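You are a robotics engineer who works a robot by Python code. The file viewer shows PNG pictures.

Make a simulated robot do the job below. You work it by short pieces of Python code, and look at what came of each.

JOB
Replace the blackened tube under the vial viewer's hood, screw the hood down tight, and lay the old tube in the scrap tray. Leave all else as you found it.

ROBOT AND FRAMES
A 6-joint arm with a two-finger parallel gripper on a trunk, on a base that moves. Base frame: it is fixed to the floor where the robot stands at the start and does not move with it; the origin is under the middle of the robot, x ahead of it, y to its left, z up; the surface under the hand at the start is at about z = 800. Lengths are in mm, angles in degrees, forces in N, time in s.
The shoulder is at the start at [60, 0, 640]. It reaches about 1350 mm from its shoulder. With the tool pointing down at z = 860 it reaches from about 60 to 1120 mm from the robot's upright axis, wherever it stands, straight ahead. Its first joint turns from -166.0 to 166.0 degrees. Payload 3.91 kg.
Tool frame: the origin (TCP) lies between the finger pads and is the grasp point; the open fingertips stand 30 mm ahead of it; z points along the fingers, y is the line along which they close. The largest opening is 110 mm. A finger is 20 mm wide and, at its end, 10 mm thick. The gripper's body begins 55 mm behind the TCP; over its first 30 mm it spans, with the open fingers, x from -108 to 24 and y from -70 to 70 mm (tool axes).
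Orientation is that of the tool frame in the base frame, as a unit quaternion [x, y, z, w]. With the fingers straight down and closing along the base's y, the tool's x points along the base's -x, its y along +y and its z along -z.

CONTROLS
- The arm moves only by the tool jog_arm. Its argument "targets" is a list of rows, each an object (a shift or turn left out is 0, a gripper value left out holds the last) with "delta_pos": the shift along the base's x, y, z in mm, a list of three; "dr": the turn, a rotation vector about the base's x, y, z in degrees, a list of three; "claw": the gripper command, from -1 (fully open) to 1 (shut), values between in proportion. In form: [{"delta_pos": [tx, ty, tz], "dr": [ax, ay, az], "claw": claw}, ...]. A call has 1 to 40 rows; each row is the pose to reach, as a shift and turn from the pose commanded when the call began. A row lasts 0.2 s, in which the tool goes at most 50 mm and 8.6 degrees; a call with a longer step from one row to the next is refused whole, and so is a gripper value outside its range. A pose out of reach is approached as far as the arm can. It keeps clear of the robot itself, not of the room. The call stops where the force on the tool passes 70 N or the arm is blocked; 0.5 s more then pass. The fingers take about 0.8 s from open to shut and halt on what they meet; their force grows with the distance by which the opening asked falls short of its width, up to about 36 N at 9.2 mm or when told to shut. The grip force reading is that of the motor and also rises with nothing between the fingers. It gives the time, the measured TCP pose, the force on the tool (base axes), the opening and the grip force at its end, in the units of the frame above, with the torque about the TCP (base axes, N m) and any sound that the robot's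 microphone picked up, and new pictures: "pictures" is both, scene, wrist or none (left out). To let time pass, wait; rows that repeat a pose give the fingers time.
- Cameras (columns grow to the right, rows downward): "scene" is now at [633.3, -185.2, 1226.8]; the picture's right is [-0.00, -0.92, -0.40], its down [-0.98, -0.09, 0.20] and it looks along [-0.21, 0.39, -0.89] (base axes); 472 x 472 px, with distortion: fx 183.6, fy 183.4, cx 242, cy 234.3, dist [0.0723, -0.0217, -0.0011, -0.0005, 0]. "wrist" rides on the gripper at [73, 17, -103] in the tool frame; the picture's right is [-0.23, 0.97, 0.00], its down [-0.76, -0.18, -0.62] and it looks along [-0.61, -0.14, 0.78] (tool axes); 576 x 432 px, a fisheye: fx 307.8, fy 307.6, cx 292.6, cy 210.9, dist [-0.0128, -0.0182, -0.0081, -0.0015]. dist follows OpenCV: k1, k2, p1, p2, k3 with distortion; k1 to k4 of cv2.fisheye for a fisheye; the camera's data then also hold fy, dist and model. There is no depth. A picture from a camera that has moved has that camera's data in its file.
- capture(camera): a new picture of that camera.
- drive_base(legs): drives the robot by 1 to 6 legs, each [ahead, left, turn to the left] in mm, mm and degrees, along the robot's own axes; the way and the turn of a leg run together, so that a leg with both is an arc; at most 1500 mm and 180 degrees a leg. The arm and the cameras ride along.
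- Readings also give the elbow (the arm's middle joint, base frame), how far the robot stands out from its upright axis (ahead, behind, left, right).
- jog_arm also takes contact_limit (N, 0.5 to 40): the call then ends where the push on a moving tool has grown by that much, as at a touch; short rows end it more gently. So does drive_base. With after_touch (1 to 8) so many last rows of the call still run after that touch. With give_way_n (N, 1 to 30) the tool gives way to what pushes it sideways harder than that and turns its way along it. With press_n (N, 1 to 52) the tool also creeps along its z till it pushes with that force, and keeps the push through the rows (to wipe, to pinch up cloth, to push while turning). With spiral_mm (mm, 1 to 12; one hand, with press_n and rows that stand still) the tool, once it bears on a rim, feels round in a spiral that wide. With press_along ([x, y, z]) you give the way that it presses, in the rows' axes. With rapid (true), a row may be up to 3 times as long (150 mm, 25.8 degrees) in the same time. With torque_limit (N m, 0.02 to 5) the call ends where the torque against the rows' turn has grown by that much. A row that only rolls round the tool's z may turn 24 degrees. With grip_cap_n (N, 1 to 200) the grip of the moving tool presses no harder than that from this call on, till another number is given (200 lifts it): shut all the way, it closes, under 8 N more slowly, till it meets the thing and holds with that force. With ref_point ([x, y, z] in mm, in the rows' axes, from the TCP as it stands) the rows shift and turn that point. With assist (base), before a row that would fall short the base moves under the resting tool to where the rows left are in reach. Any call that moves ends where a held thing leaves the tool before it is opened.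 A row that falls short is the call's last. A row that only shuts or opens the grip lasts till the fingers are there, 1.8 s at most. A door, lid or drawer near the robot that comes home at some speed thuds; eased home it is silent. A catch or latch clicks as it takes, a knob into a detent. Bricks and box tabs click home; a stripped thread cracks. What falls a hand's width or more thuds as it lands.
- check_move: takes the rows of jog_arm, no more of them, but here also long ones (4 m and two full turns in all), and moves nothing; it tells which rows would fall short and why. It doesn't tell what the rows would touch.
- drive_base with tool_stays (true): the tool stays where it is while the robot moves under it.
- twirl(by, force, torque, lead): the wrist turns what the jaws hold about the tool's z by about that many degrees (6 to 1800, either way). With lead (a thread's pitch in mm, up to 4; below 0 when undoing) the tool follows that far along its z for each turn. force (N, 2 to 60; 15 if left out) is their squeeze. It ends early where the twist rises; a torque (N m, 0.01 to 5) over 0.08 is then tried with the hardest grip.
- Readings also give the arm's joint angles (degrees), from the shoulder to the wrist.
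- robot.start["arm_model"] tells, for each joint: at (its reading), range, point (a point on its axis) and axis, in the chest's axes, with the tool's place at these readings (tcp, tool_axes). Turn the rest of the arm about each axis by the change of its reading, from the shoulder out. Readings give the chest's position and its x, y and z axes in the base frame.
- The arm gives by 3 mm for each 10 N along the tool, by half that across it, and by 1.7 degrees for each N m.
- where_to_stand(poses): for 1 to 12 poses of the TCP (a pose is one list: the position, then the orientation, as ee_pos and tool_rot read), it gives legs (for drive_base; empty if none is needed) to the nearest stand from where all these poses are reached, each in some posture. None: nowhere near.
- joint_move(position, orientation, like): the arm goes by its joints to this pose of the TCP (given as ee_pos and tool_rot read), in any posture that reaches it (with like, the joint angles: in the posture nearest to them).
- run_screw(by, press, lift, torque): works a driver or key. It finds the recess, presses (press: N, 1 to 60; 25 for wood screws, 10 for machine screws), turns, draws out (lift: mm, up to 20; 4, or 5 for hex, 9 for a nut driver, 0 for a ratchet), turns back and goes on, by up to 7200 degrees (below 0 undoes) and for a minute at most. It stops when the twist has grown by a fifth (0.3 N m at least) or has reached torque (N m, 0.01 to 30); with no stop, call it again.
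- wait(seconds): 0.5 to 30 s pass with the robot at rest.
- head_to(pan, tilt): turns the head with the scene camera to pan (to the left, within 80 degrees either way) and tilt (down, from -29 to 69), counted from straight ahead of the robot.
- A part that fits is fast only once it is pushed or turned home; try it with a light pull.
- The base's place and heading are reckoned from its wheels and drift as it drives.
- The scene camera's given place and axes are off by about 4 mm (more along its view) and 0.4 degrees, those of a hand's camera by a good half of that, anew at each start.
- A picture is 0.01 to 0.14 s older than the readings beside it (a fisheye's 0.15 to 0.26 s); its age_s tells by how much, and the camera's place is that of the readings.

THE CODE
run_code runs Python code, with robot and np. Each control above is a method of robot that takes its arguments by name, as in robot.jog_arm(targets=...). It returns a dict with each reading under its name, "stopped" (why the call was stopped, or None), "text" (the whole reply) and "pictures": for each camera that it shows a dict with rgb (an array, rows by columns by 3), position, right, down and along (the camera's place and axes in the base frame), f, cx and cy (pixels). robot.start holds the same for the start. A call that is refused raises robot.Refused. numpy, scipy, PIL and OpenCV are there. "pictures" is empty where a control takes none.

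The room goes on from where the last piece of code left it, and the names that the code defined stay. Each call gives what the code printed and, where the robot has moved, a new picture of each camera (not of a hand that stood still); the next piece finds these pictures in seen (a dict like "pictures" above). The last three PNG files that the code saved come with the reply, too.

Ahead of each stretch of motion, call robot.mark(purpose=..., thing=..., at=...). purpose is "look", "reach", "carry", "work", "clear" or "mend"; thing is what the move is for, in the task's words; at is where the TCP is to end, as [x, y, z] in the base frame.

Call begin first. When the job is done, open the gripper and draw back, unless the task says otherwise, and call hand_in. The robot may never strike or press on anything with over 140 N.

Request:
begin()

```text
The code runs in /workdir/runs/start0.
time: 0.0
ee_pos: [543.6, -223.8, 1184.8]
tool_rot: [0.0, 1.0, 0.001, -0.001]
wrist_force: [-0.4, 0.2, 0.4]
wrist_torque: [0.01, 0.0, 0.06]
finger_gap: 110.0
grasp_force: 0.1
joint angles: [24.8, -4.2, 0.0, 82.6, 0.0, 101.6, -24.9]
elbow: [62.4, -0.0, 1235.7]
robot x, y, heading: [-0.9, 2.1, -0.2]
stands out: [663.0, 305.0, 305.0, 305.0]
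chest position: [62.2, -0.7, 638.9]
chest axes: [[1.0, 0.0, -0.0024], [0.0, 1.0, 0.0007], [0.0024, -0.0007, 1.0]]
head pan, tilt: [23.7, 12.3]
at 0 s; pictures: scene, wrist
```

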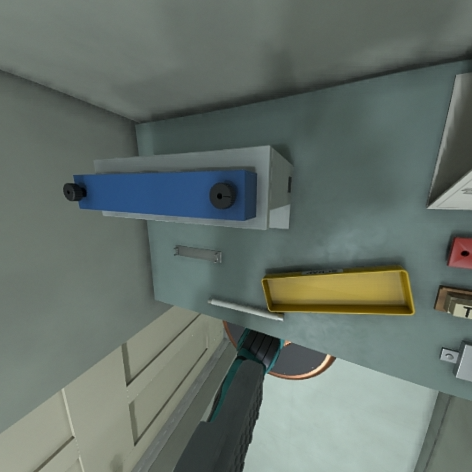

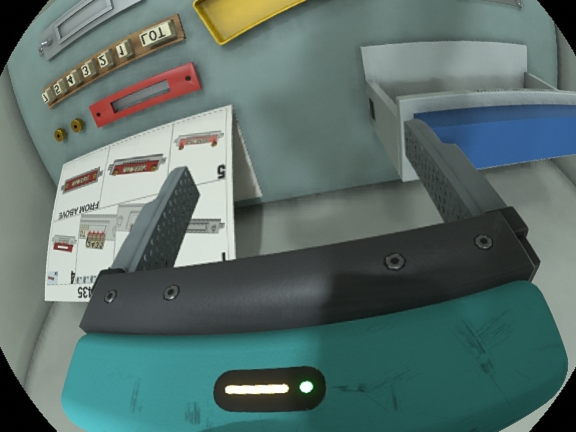

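```python
import numpy as np, cv2, json
from PIL import Image
s=robot.start
for k,v in s.items():
    if k!='pictures': print(k, v)
for c,p in s['pictures'].items():
    print(c,{k:v for k,v in p.items() if k!='rgb'})
    im=Image.fromarray(p['rgb']); im.resize((im.width*3,im.height*3),Image.LANCZOS).save(f'{c}0.png')
print([m for m in dir(robot) if not m.startswith('_')])
```

```text
stopped None
text time: 0.0
ee_pos: [543.6, -223.8, 1184.8]
tool_rot: [0.0, 1.0, 0.001, -0.001]
wrist_force: [-0.4, 0.2, 0.4]
wrist_torque: [0.01, 0.0, 0.06]
finger_gap: 110.0
grasp_force: 0.1
joint angles: [24.8, -4.2, 0.0, 82.6, 0.0, 101.6, -24.9]
elbow: [62.4, -0.0, 1235.7]
robot x, y, heading: [-0.9, 2.1, -0.2]
stands out: [663.0, 305.0, 305.0, 305.0]
chest position: [62.2, -0.7, 638.9]
chest axes: [[1.0, 0.0, -0.0024], [0.0, 1.0, 0.0007], [0.0024, -0.0007, 1.0]]
head pan, tilt: [23.7, 12.3]
time 0.0
ee_pos [543.6, -223.8, 1184.8]
tool_rot [0.0, 1.0, 0.001, -0.001]
wrist_force [-0.4, 0.2, 0.4]
wrist_torque [0.01, 0.0, 0.06]
finger_gap 110.0
grasp_force 0.1
joint angles [24.8, -4.2, 0.0, 82.6, 0.0, 101.6, -24.9]
elbow [62.4, -0.0, 1235.7]
robot x, y, heading [-0.9, 2.1, -0.2]
stands out [663.0, 305.0, 305.0, 305.0]
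chest position [62.2, -0.7, 638.9]
chest axes [[1.0, 0.0, -0.0024], [0.0, 1.0, 0.0007], [0.0024, -0.0007, 1.0]]
head pan, tilt [23.7, 12.3]
arm_model {'at': [24.85, -4.23, 0.0, 82.58, 0.03, 101.57, -24.85], 'range': [[-164.0, 164.0], [-84.0, 118.0], [0.0, 0.0], [2.0, 147.0], [-164.0, 164.0], [-115.0, 115.0], [-172.0, 172.0]], 'point': [[-1.2, 0.3, -149.3], [-1.6, 0.4, 0.7], [-13.9, 6.1, 178.0], [-0.8, -0.2, 595.3], [146.1, -68.3, 676.3], [476.7, -221.3, 752.3], [476.9, -221.4, 682.3]], 'axis': [[0.0024, -0.0007, -1.0], [0.4202, 0.9074, 0.0004], [0.0, 0.0, 0.0], [0.4202, 0.9074, 0.0004], [0.8883, -0.4114, 0.2043], [0.4201, 0.9075, 0.0009], [0.0038, -0.0008, -1.0]], 'slides': [False, False, False, False, False, False, False], 'tcp': [477.4, -221.5, 547.3], 'tool_axes': [[-1.0, -0.0002, -0.0038], [-0.0002, 1.0, -0.0008], [0.0038, -0.0008, -1.0]]}
scene {'position': array([ 633.3, -185.2, 1226.8]), 'right': array([-2.000e-04, -9.157e-01, -4.019e-01]), 'down': array([-0.977 , -0.0855,  0.1953]), 'along': array([-0.2132,  0.3927, -0.8946]), 'f': 183.6, 'cx': 242.0, 'cy': 234.3, 'fy': 183.4, 'dist': array([ 0.0723, -0.0217, -0.0011, -0.0005,  0.    ]), 'model': 'radial', 'age_s': 0.054}
wrist {'position': array([ 472. , -207.3, 1286.3]), 'right': array([ 2.267e-01,  9.740e-01, -4.000e-04]), 'down': array([ 0.7628, -0.1773,  0.6219]), 'along': array([ 0.6056, -0.1413, -0.7831]), 'f': 307.8, 'cx': 292.6, 'cy': 210.9, 'fy': 307.6, 'dist': array([-0.0128, -0.0182, -0.0081, -0.0015]), 'model': 'fisheye', 'age_s': 0.24}
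['Refused', 'start']
at 0 s; pictures: scene0.png, wrist0.png
```

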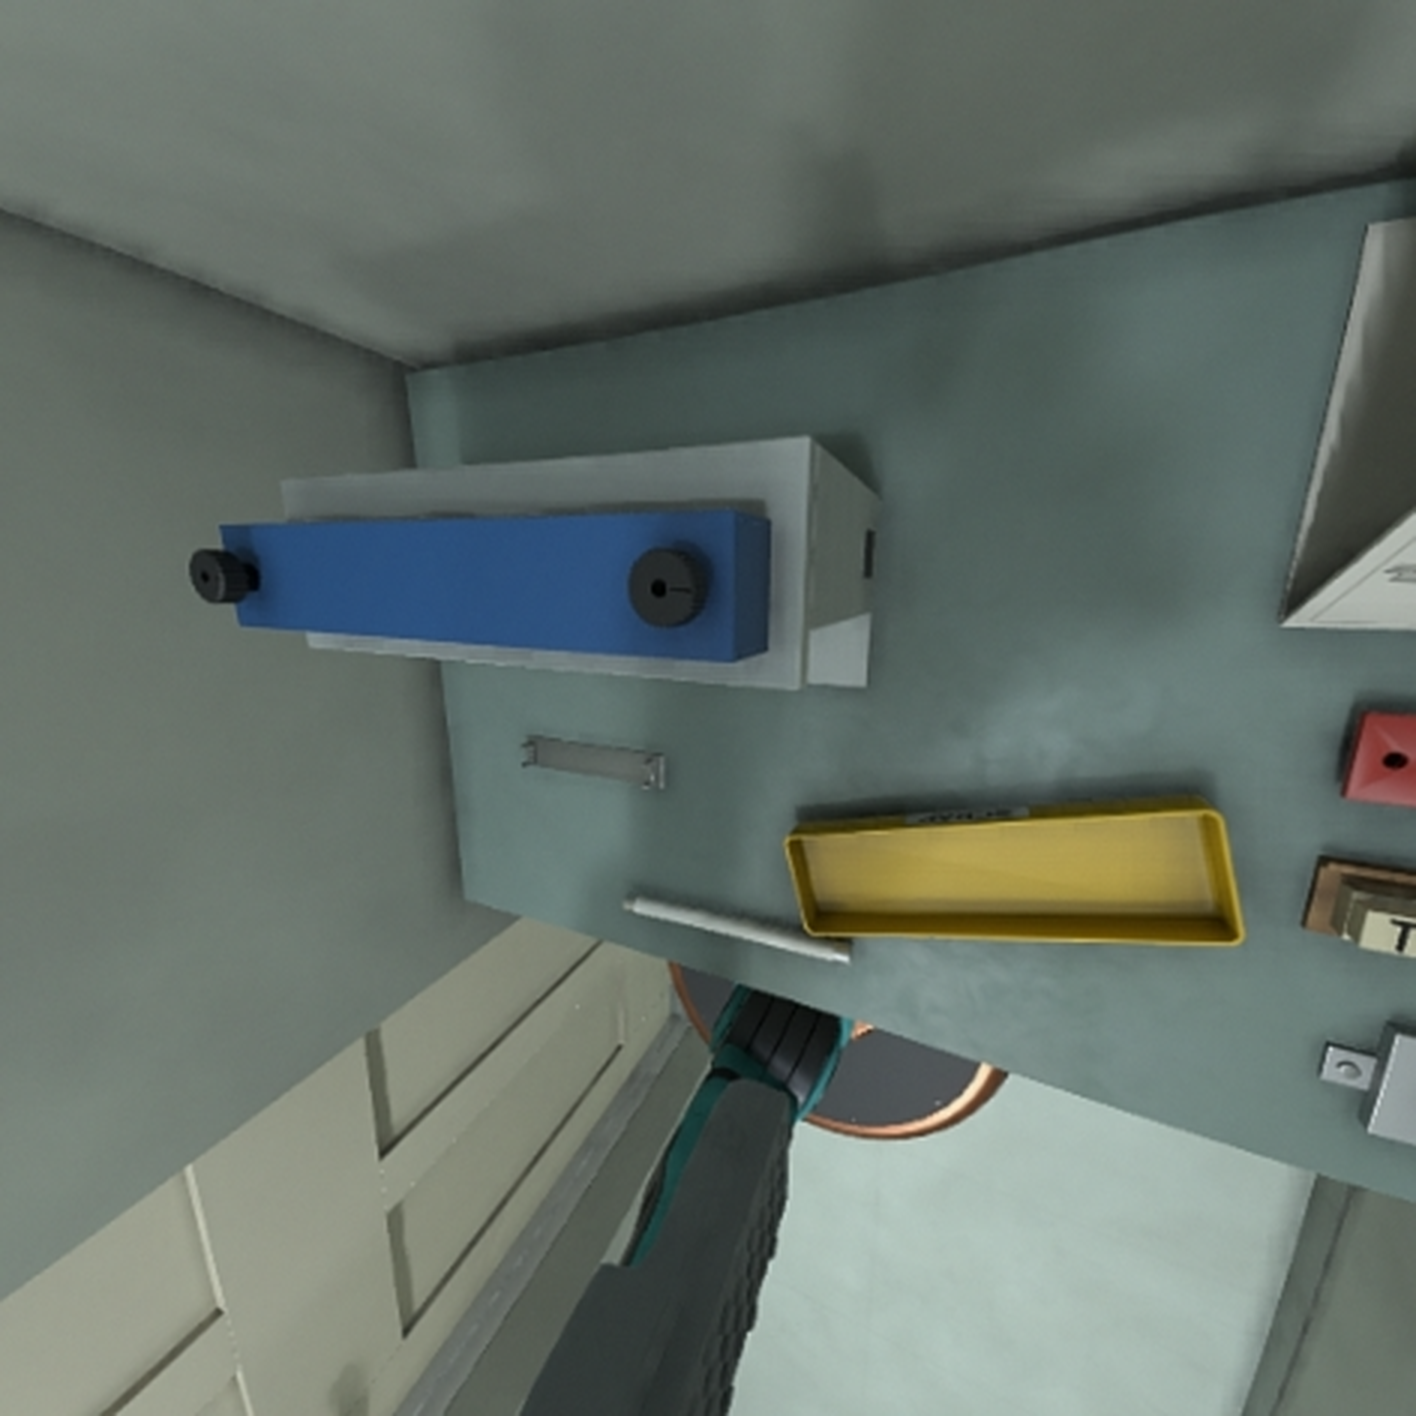

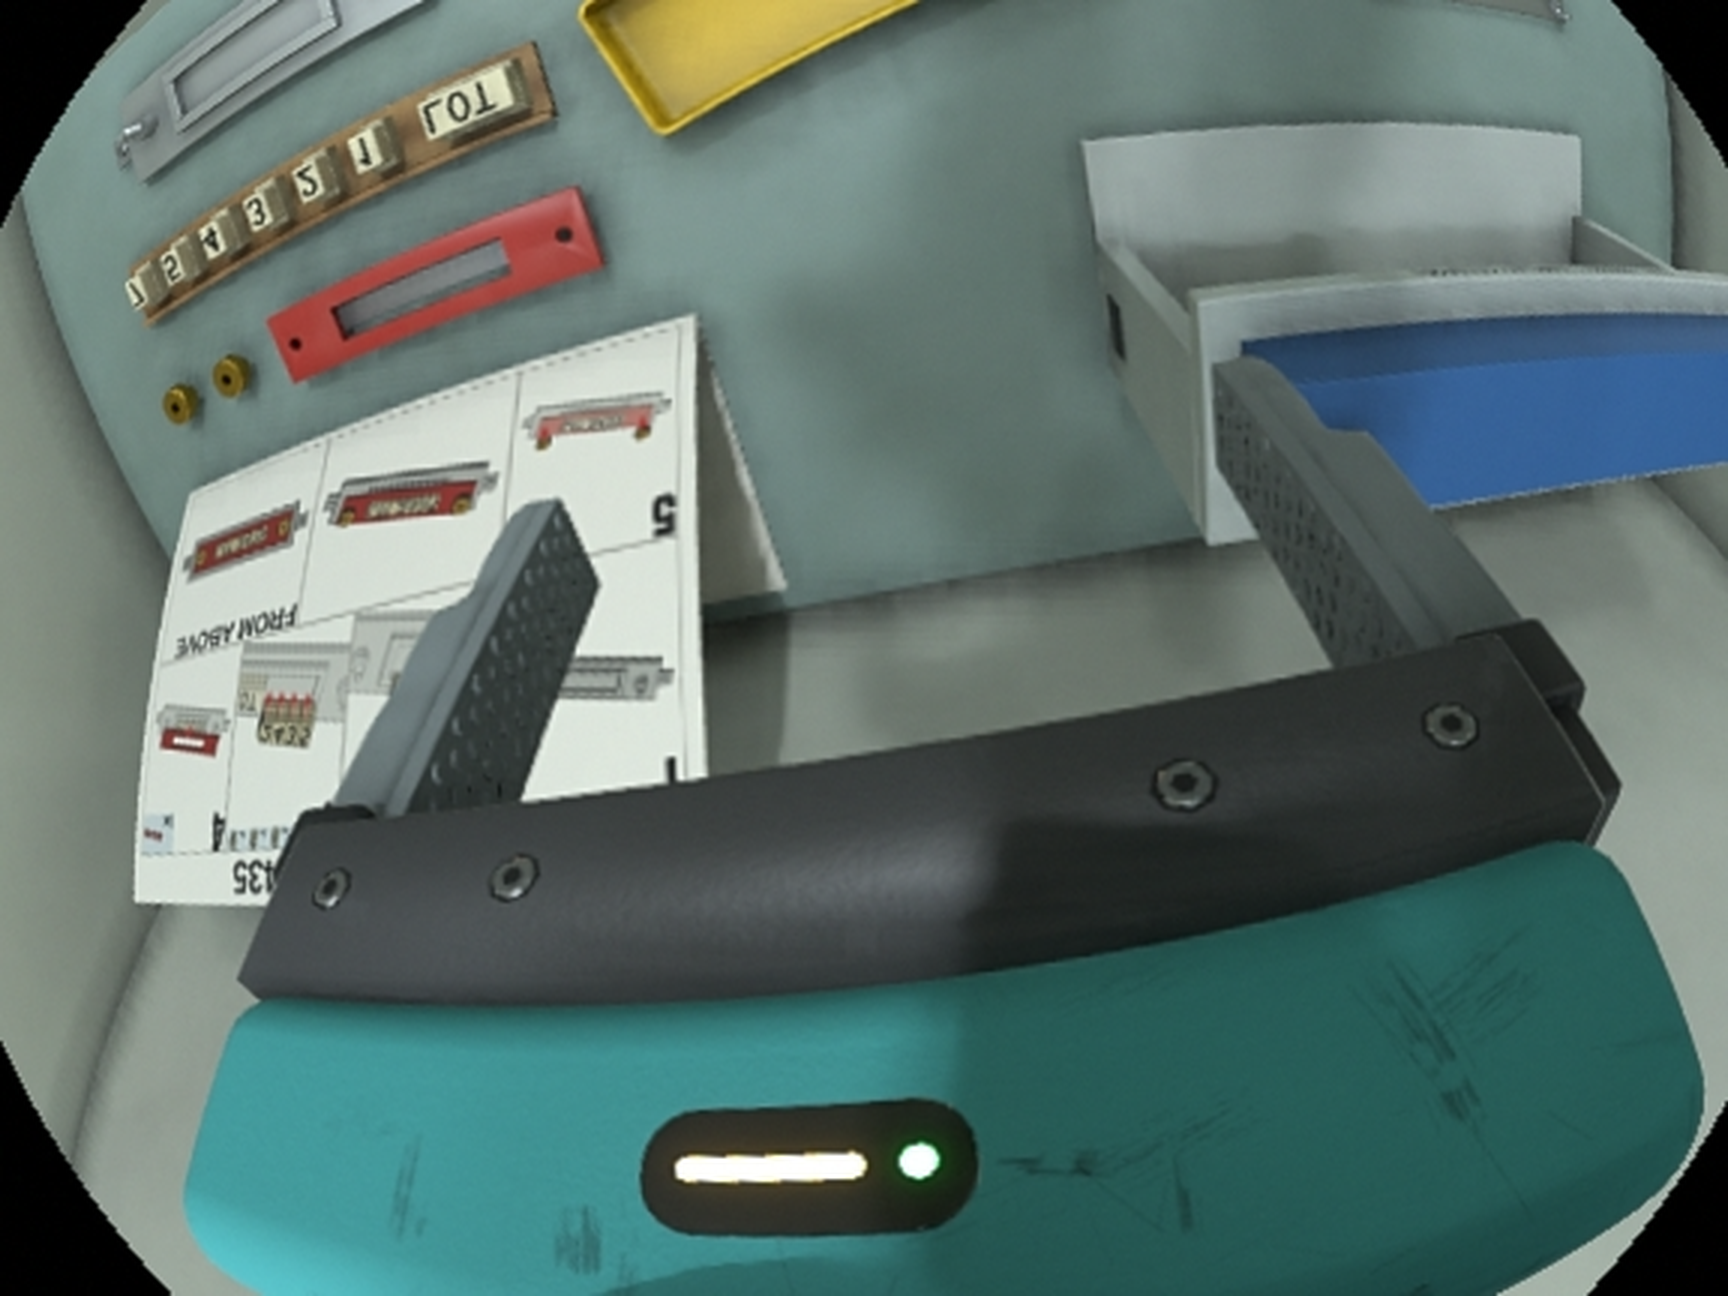

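```python
from scipy.spatial.transform import Rotation as R
def Kof(p): return np.array([[p['f'],0,p['cx']],[0,p.get('fy',p['f']),p['cy']],[0,0,1.]])
def Rof(p): return np.array([p['right'],p['down'],p['along']]).T
def ray(p,u,v):
    pt=np.array([[[u,v]]],float)
    if p['model']=='fisheye': n=cv2.fisheye.undistortPoints(pt,Kof(p),np.array(p['dist']))[0,0]
    else: n=cv2.undistortPointsIter(pt,Kof(p),np.array(p['dist']),None,None,(3,100,1e-9))[0,0]
    d=Rof(p)@np.array([n[0],n[1],1]); return np.array(p['position']),d/np.linalg.norm(d)
def proj(p,P):
    P=np.atleast_2d(np.array(P,float)); c=(P-p['position'])@Rof(p)
    if p['model']=='fisheye':
        r=np.hypot(c[:,0],c[:,1]); th=np.arctan2(r,c[:,2]); k=p['dist']
        td=th*(1+k[0]*th**2+k[1]*th**4+k[2]*th**6+k[3]*th**8); sc=td/np.maximum(r,1e-9)
        o=np.c_[p['cx']+p['f']*c[:,0]*sc,p['cy']+p['fy']*c[:,1]*sc]; o[th>1.3]=-1e4; return o
    x=c[:,0]/c[:,2]; y=c[:,1]/c[:,2]; k1,k2,p1,p2,k3=p['dist']; r2=x*x+y*y
    f=1+k1*r2+k2*r2**2+k3*r2**3
    o=np.c_[p['cx']+p['f']*(x*f+2*p1*x*y+p2*(r2+2*x*x)),p['cy']+p['fy']*(y*f+p1*(r2+2*y*y)+2*p2*x*y)]
    o[(c[:,2]<=0)|(r2>3.8)]=-1e4; return o
def onz(p,u,v,z):
    o,d=ray(p,u,v); return o+d*(z-o[2])/d[2]
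def tri(obs):
    A=np.zeros((3,3)); b=np.zeros(3); rs=[ray(*o) for o in obs]
    for o,d in rs:
        M=np.eye(3)-np.outer(d,d); A+=M; b+=M@o
    P=np.linalg.solve(A,b); return P.round(1),[round(float(np.linalg.norm(np.cross(P-o,d))),1) for o,d in rs]
def crop(p,u0,v0,u1,v1,s,name,grid=10,gain=1.0):
    im=p['rgb'][v0:v1,u0:u1]; im=cv2.resize(im,None,fx=s,fy=s,interpolation=cv2.INTER_CUBIC)
    im=np.clip(im.astype(float)*gain,0,255).astype(np.uint8)
    if grid:
        for u in range(-(-u0//grid)*grid,u1,grid):
            x=int((u-u0+.5)*s); cv2.line(im,(x,0),(x,8),(255,255,0),1); cv2.putText(im,str(u),(x-12,20),0,.4,(255,255,0),1)
        for v in range(-(-v0//grid)*grid,v1,grid):
            y=int((v-v0+.5)*s); cv2.line(im,(0,y),(8,y),(255,255,0),1); cv2.putText(im,str(v),(10,y+4),0,.4,(255,255,0),1)
    Image.fromarray(im).save(name); return im
S0=s['pictures']['scene']; W0=s['pictures']['wrist']
def b3(x,y): return ((x+.5)/3-.5,(y+.5)/3-.5)
print('top plate front right',tri([(S0,*b3(800,688)),(W0,*b3(1197,297))]))
print('top plate back right',tri([(S0,*b3(810,436)),(W0,*b3(1208,544))]))
print('base front right',tri([(S0,*b3(866,686)),(W0,*b3(1085,142))]))
print('tray back right',tri([(S0,*b3(1222,810)),(W0,*b3(665,133))]))
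print('card corner',tri([(S0,*b3(1281,626)),(W0,*b3(696,315))]))
print('red hole',tri([(S0,*b3(1395,761)),(W0,*b3(564,235))]))
crop(S0,160,230,300,335,9,'a.png'); crop(S0,190,135,310,240,10,'b.png'); crop(W0,340,0,576,200,6,'c.png')
```

```text
top plate front right (array([ 585.9, -117. ,  981.8]), [2.1, 2.1])
top plate back right (array([ 692.4, -118.1,  982.2]), [2.3, 2.3])
base front right (array([ 556. , -116.2,  800. ]), [1.5, 1.5])
tray back right (array([ 500.6, -323. ,  822.3]), [0.9, 0.9])
card corner (array([ 606.5, -342. ,  798.1]), [0.9, 0.9])
red hole (array([ 536.8, -393.9,  811.1]), [1.0, 1.0])
at 0 s; pictures: a.png, b.png, c.png
```

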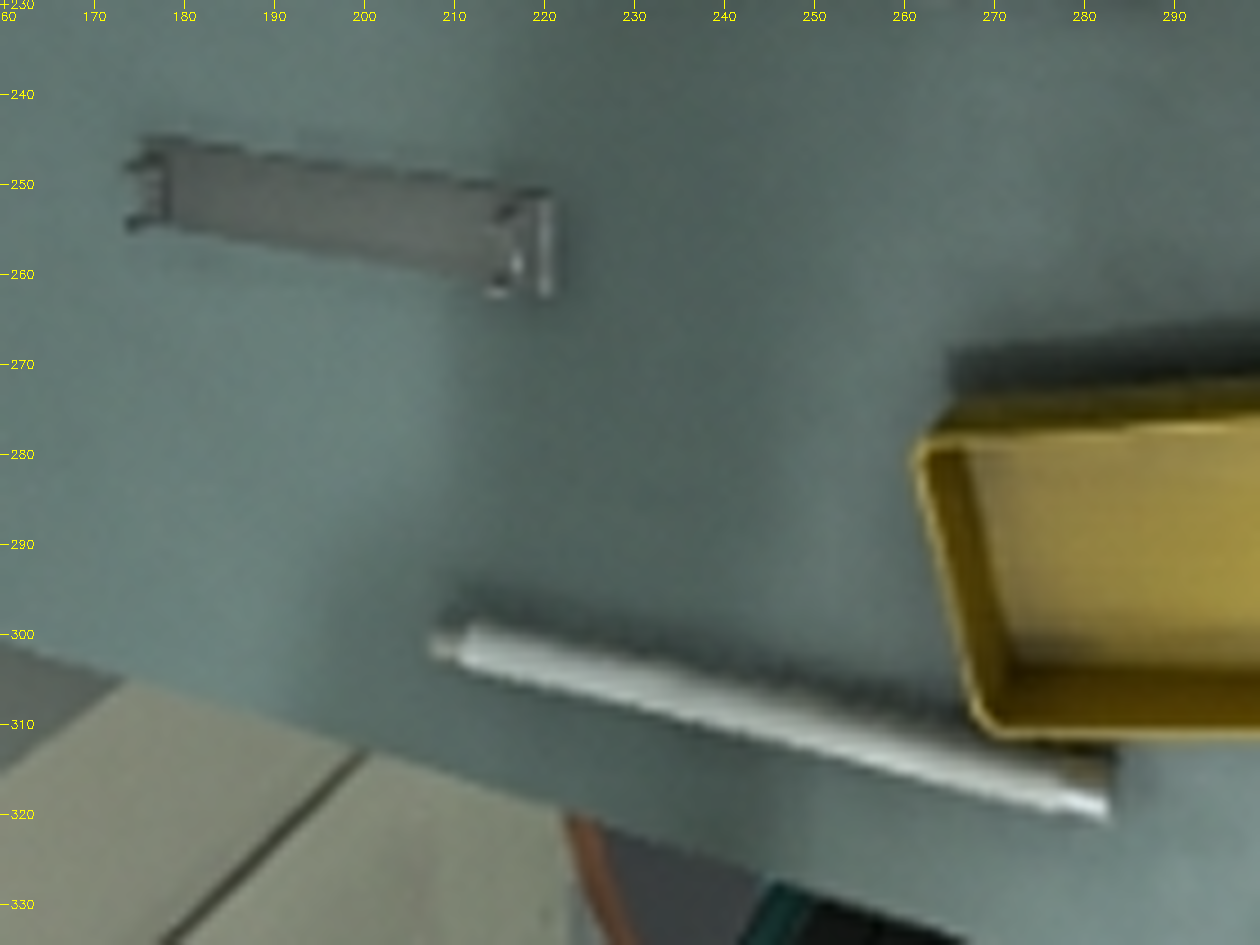

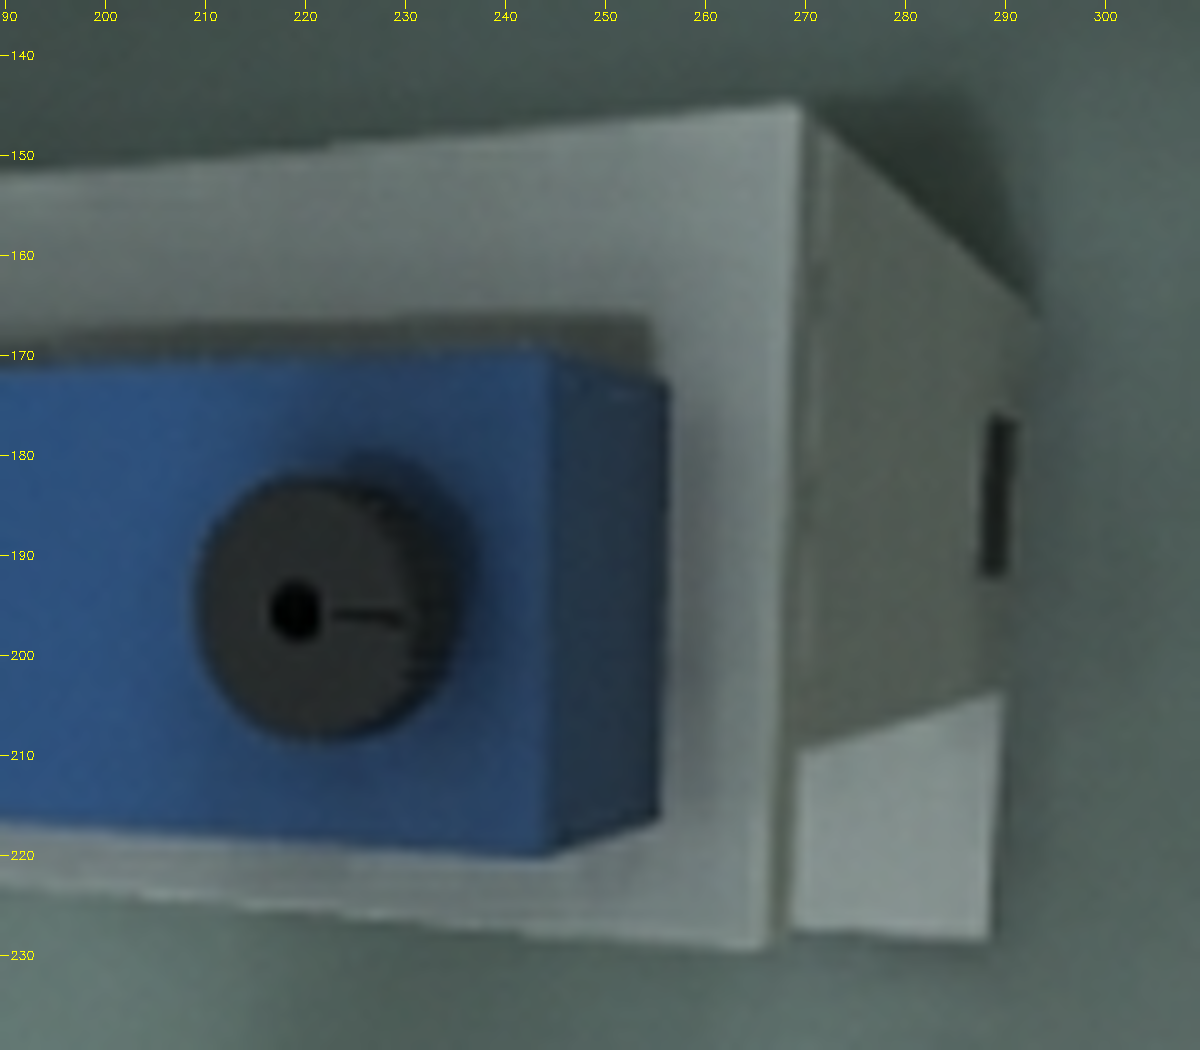

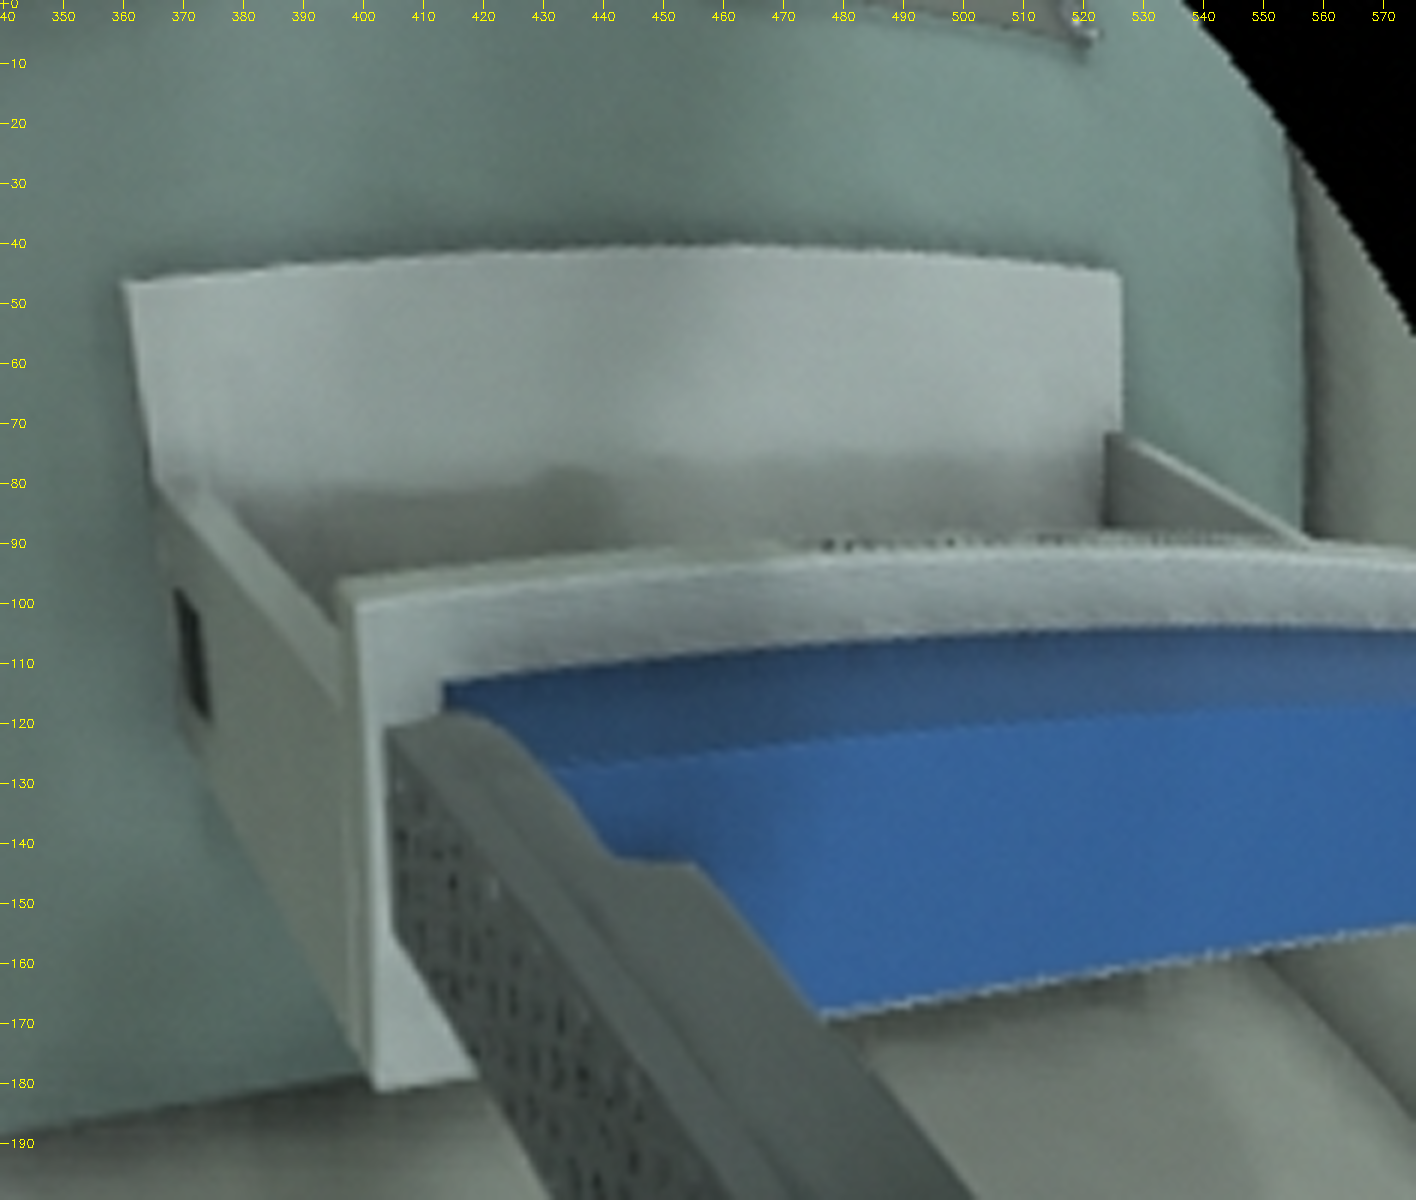

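```python
def ortho(p,z,x0,x1,y0,y1,sc,name,grid=50,gain=1.0):
    # up = +x, right = -y
    xs=np.arange(x1,x0,-1/sc); ys=np.arange(y1,y0,-1/sc)
    X,Y=np.meshgrid(xs,ys,indexing='ij'); P=np.c_[X.ravel(),Y.ravel(),np.full(X.size,z)]
    uv=proj(p,P).astype(np.float32).reshape(*X.shape,2)
    im=cv2.remap(p['rgb'],uv[...,0],uv[...,1],cv2.INTER_CUBIC)
    im=np.clip(im.astype(float)*gain,0,255).astype(np.uint8)
    if grid:
        ov=im.copy()
        for x in range(int(-(-x0//grid)*grid),int(x1),grid):
            r=int(round((x1-x)*sc)); cv2.line(ov,(0,r),(im.shape[1],r),(255,255,0),1)
        for y in range(int(-(-y0//grid)*grid),int(y1),grid):
            c=int(round((y1-y)*sc)); cv2.line(ov,(c,0),(c,im.shape[0]),(255,255,0),1)
        im=cv2.addWeighted(im,.78,ov,.22,0)
        for x in range(int(-(-x0//grid)*grid),int(x1),grid):
            r=int(round((x1-x)*sc)); cv2.putText(im,str(x),(2,r-2),0,.45,(255,255,0),1)
        for y in range(int(-(-y0//grid)*grid),int(y1),grid):
            c=int(round((y1-y)*sc)); cv2.putText(im,str(y),(c+2,12),0,.45,(255,255,0),1)
    if name: Image.fromarray(im).save(name)
    return im
ortho(S0,800,280,850,-480,400,1.6,'a.png')
for n,uv,z in [('tubeL',(208,301),808),('tubeR',(282.5,317.5),808),('plate FL',b3(308,646),982),('plate BL',b3(282,480),982),('plate FR',(266,229),982),('plate BR',(269.5,145),982),('hood bot BR',(256.5,173),982),('hood bot FR',(255.5,216.5),982)]:
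    print(n,onz(S0,*uv,z).round(1))
for z in (1010,1015,1020,1025):
    print(z,[onz(S0,*uv,z).round(1) for uv in [(244.5,169.3),(244.3,220.3),b3(220,526),b3(240,625)]])
for z in (1030,1035,1040,1045):
    print(z,[onz(S0,*uv,z).round(1) for uv in [(219,195.7),b3(205,577)]])
crop(S0,55,165,105,215,18,'b.png',gain=1.5)
```

```text
tubeL [318.1 110.3 808. ]
tubeR [ 329.  -112.4  808. ]
plate FL [588.1 239.9 982. ]
plate BL [695.3 235.8 982. ]
plate FR [ 585.8 -114.4  982. ]
plate BR [ 692.7 -115.4  982. ]
hood bot BR [660.6 -98.9 982. ]
hood bot FR [602.5 -98.6 982. ]
1010 [array([ 662.3,  -93.4, 1010. ]), array([ 600.4,  -93.3, 1010. ]), array([ 664.8,  255.4, 1010. ]), array([ 603.6,  255.6, 1010. ])]
1015 [array([ 661.7,  -95.5, 1015. ]), array([ 601.2,  -95.4, 1015. ]), array([ 664.1,  245.2, 1015. ]), array([ 604.3,  245.4, 1015. ])]
1020 [array([ 661. ,  -97.6, 1020. ]), array([ 601.9,  -97.5, 1020. ]), array([ 663.4,  235.1, 1020. ]), array([ 605. ,  235.3, 1020. ])]
1025 [array([ 660.3,  -99.7, 1025. ]), array([ 602.7,  -99.6, 1025. ]), array([ 662.7,  224.9, 1025. ]), array([ 605.7,  225.1, 1025. ])]
1030 [array([ 631.4,  -68.6, 1030. ]), array([ 633.7,  239.7, 1030. ])]
1035 [array([ 631.4,  -71.5, 1035. ]), array([ 633.7,  228.9, 1035. ])]
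1040 [array([ 631.5,  -74.5, 1040. ]), array([ 633.7,  218.1, 1040. ])]
1045 [array([ 631.5,  -77.5, 1045. ]), array([ 633.7,  207.3, 1045. ])]
at 0 s; pictures: a.png, b.png
```

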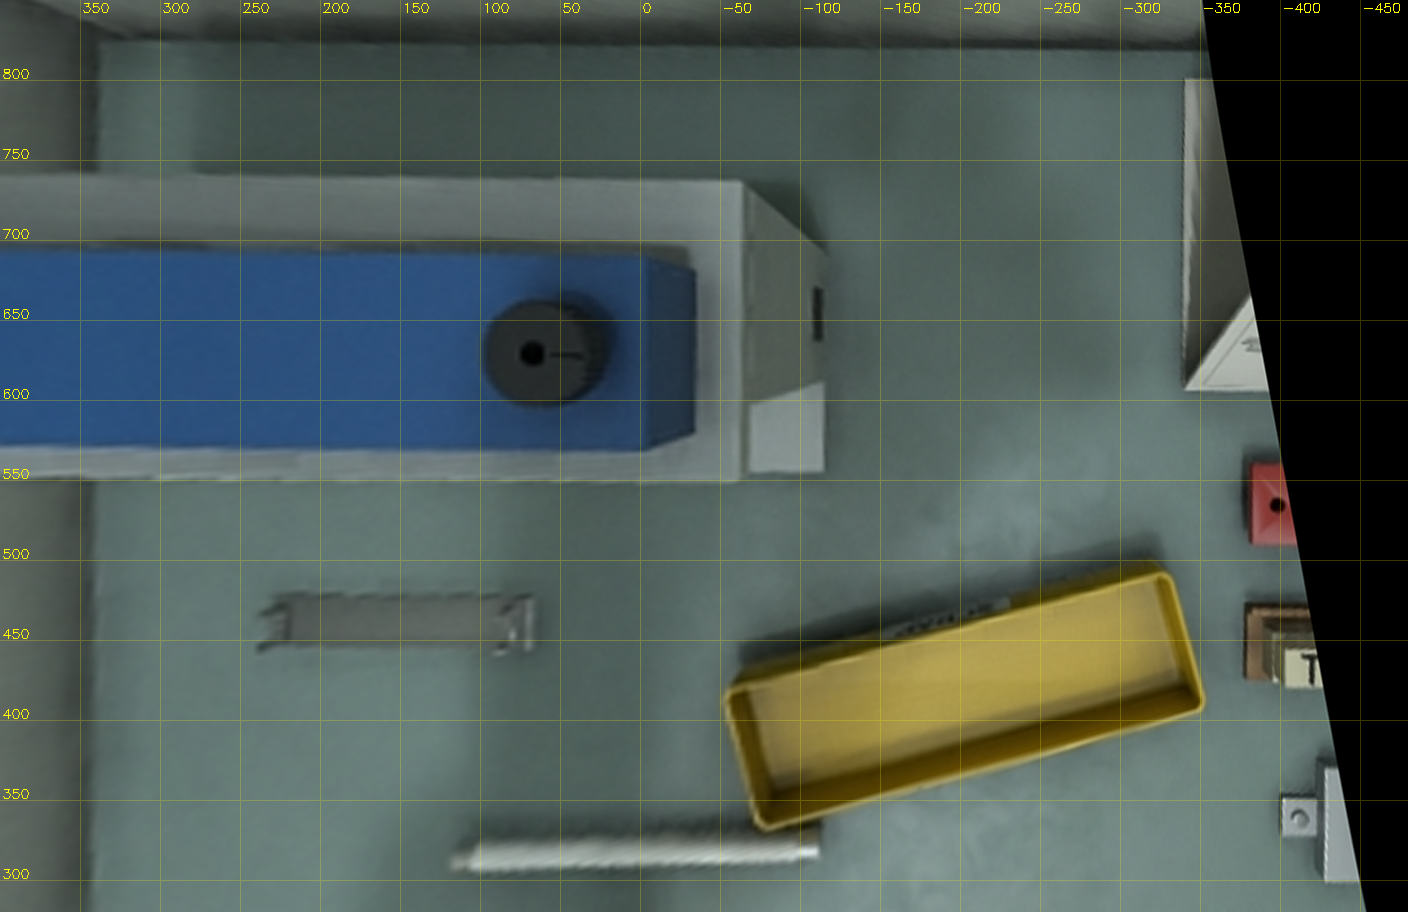

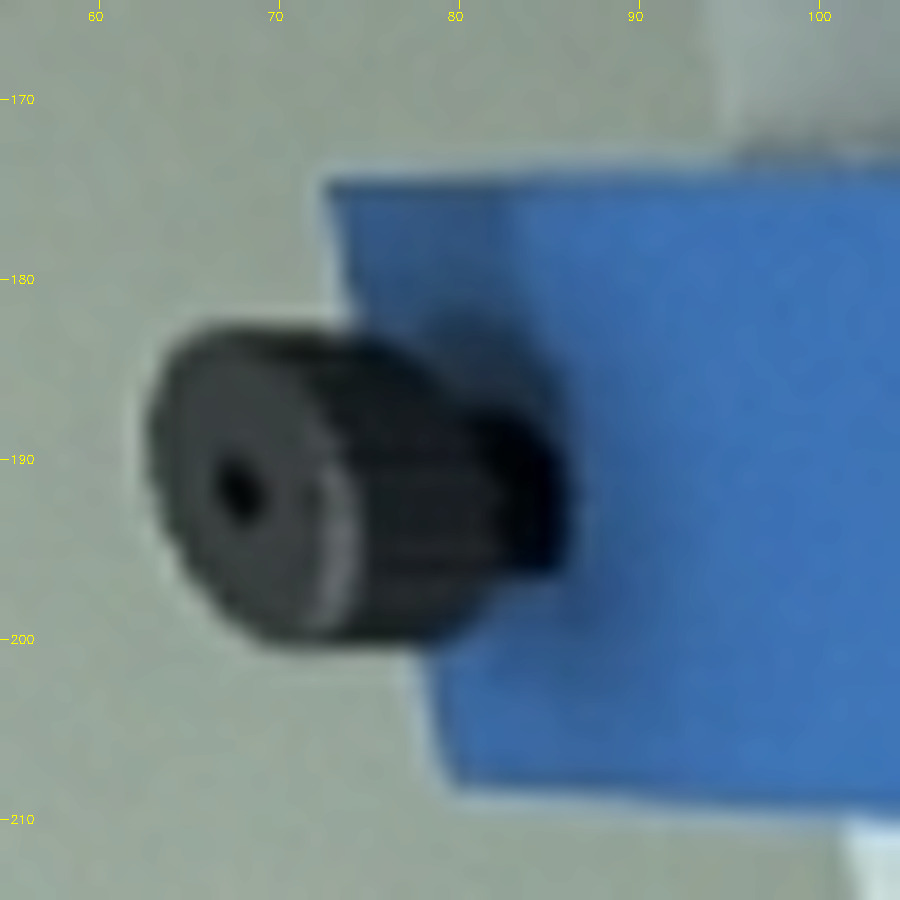

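```python
from scipy.spatial.transform import Slerp
R0=R.from_quat([0,1,0,0])
def ori(yaw=0,tilt=0,axis=(0,1,0)):
    a=np.array(axis,float); a/=np.linalg.norm(a)
    return R.from_rotvec(np.radians(tilt)*a)*R.from_euler('z',yaw,degrees=True)*R0
def claw(gap): return float(np.clip(1-2*gap/110,-1,1))
last=dict(s); LOG=[]
def show(r):
    global last
    last=r; LOG.append(r)
    e=(R.from_quat(r['tool_rot'])*R0.inv()).as_euler('zyx',degrees=True)
    print('t',r['time'],'pos',r['ee_pos'],'yaw,ry,rx',e.round(1),'F',r['wrist_force'],'T',r['wrist_torque'],'gap',r['finger_gap'],'grip',r['grasp_force'],'stop',r['stopped'])
    known=('time','ee_pos','tool_rot','wrist_force:','wrist_torque','finger_gap','grasp_force','joint angles','elbow','robot x','stands out','chest','head pan')
    for l in r['text'].split('\n'):
        if not l.startswith(known): print('   >',l)
    return r
def rows_for(pts,rot=None,gap=None,v=38,w=7,p0=None,r0=None,blend=25,rot_span=(0,1),gap_span=(0,1),nmin=2):
    p0=np.array(last['ee_pos'] if p0 is None else p0,float); r0=R.from_quat(last['tool_rot']) if r0 is None else r0
    P=[p0]+[np.array(q,float) for q in pts]
    Q=[P[0]]
    for i in range(1,len(P)-1):
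        a,b,c=P[i-1:i+2]; d1=np.linalg.norm(b-a); d2=np.linalg.norm(c-b); k=min(blend,d1/2,d2/2)
        s0=b+(a-b)*k/d1; s1=b+(c-b)*k/d2
        for t in np.linspace(0,1,9): Q.append((1-t)**2*s0+2*t*(1-t)*b+t*t*s1)
    Q.append(P[-1]); Q=np.array(Q); L=np.r_[0,np.cumsum(np.linalg.norm(np.diff(Q,axis=0),axis=1))]
    rv=np.zeros(3) if rot is None else np.degrees((rot*r0.inv()).as_rotvec())
    n=int(np.ceil(max(L[-1]/v,np.linalg.norm(rv)/w/(rot_span[1]-rot_span[0]))))
    n=max(n+2 if n>2 else n+1,nmin)
    st=np.ones(n)
    if n>=5: st[0]=st[-1]=.33; st[1]=st[-2]=.7
    elif n>=3: st[0]=st[-1]=.6
    f=np.cumsum(st)/st.sum(); rows=[]; g0=last['finger_gap']
    for x in f:
        p=np.array([np.interp(x*L[-1],L,Q[:,k]) for k in range(3)])
        a=np.clip((x-rot_span[0])/(rot_span[1]-rot_span[0]),0,1)
        row={'delta_pos':(p-p0).round(2).tolist(),'dr':(rv*a).round(3).tolist()}
        if gap is not None and x>=gap_span[0]: row['claw']=claw(gap)
        rows.append(row)
    return rows
def go(pts,rot=None,gap=None,jog={},**k):
    return show(robot.jog_arm(targets=rows_for(pts,rot,gap,**k),**jog))
robot.mark(purpose='reach',thing="right thumb nut of the hood",at=[631,-78,1105])
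r=go([[631,-78,1105]],ori(0),gap=52)
```

```text
t 2.7 pos [629.6, -76.1, 1104.5] yaw,ry,rx [-0.1 -0.1 -0. ] F [0.3, 0.8, 0.9] T [0.01, 0.0, -0.03] gap 51.7 grip 0.0 stop None
   > joints allow a turn about the tool's z of: [180.0, -160.0]
at 3 s; pictures: scene, wrist
```

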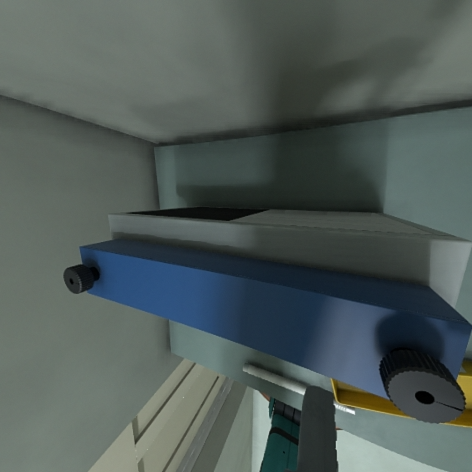

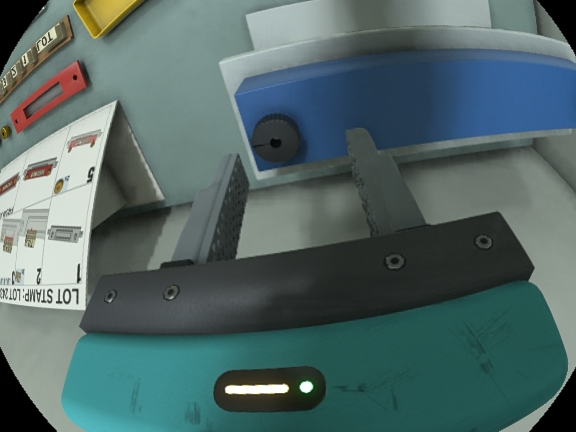

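```python
S1,W1=seen['scene'],seen['wrist']; P1=dict(last)
for p in (S1,W1): print({k:v for k,v in p.items() if k in('position','right','down','along')})
print(last['text'])
crop(S1,360,300,472,440,9,'a.png',gain=1.6); crop(W1,205,50,385,200,8,'b.png',gain=1.4); crop(S1,50,200,140,310,11,'c.png',gain=1.5)
```

```text
{'position': array([ 719.1,  -37.7, 1147.7]), 'right': array([ 5.000e-04, -9.168e-01, -3.994e-01]), 'down': array([-0.9776, -0.0845,  0.1927]), 'along': array([-0.2105,  0.3904, -0.8963])}
{'position': array([ 556.8,  -59.3, 1206.3]), 'right': array([ 2.278e-01,  9.737e-01, -6.000e-04]), 'down': array([ 0.7611, -0.1777,  0.6239]), 'along': array([ 0.6073, -0.1426, -0.7816])}
time: 2.7
ee_pos: [629.6, -76.1, 1104.5]
tool_rot: [0.001, 1.0, 0.0, 0.001]
wrist_force: [0.3, 0.8, 0.9]
wrist_torque: [0.01, 0.0, -0.03]
finger_gap: 51.7
grasp_force: 0.0
joint angles: [7.6, -1.9, 0.0, 88.6, -0.1, 93.0, -7.5]
elbow: [85.7, -2.4, 1234.7]
joints allow a turn about the tool's z of: [180.0, -160.0]
robot x, y, heading: [-0.9, 2.1, -0.2]
stands out: [749.0, 305.0, 305.0, 305.0]
chest position: [62.4, -0.5, 638.9]
chest axes: [[1.0, 0.0, -0.0028], [0.0, 1.0, 0.0002], [0.0028, -0.0002, 1.0]]
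head pan, tilt: [23.7, 12.3]
at 3 s; pictures: a.png, b.png, c.png
```

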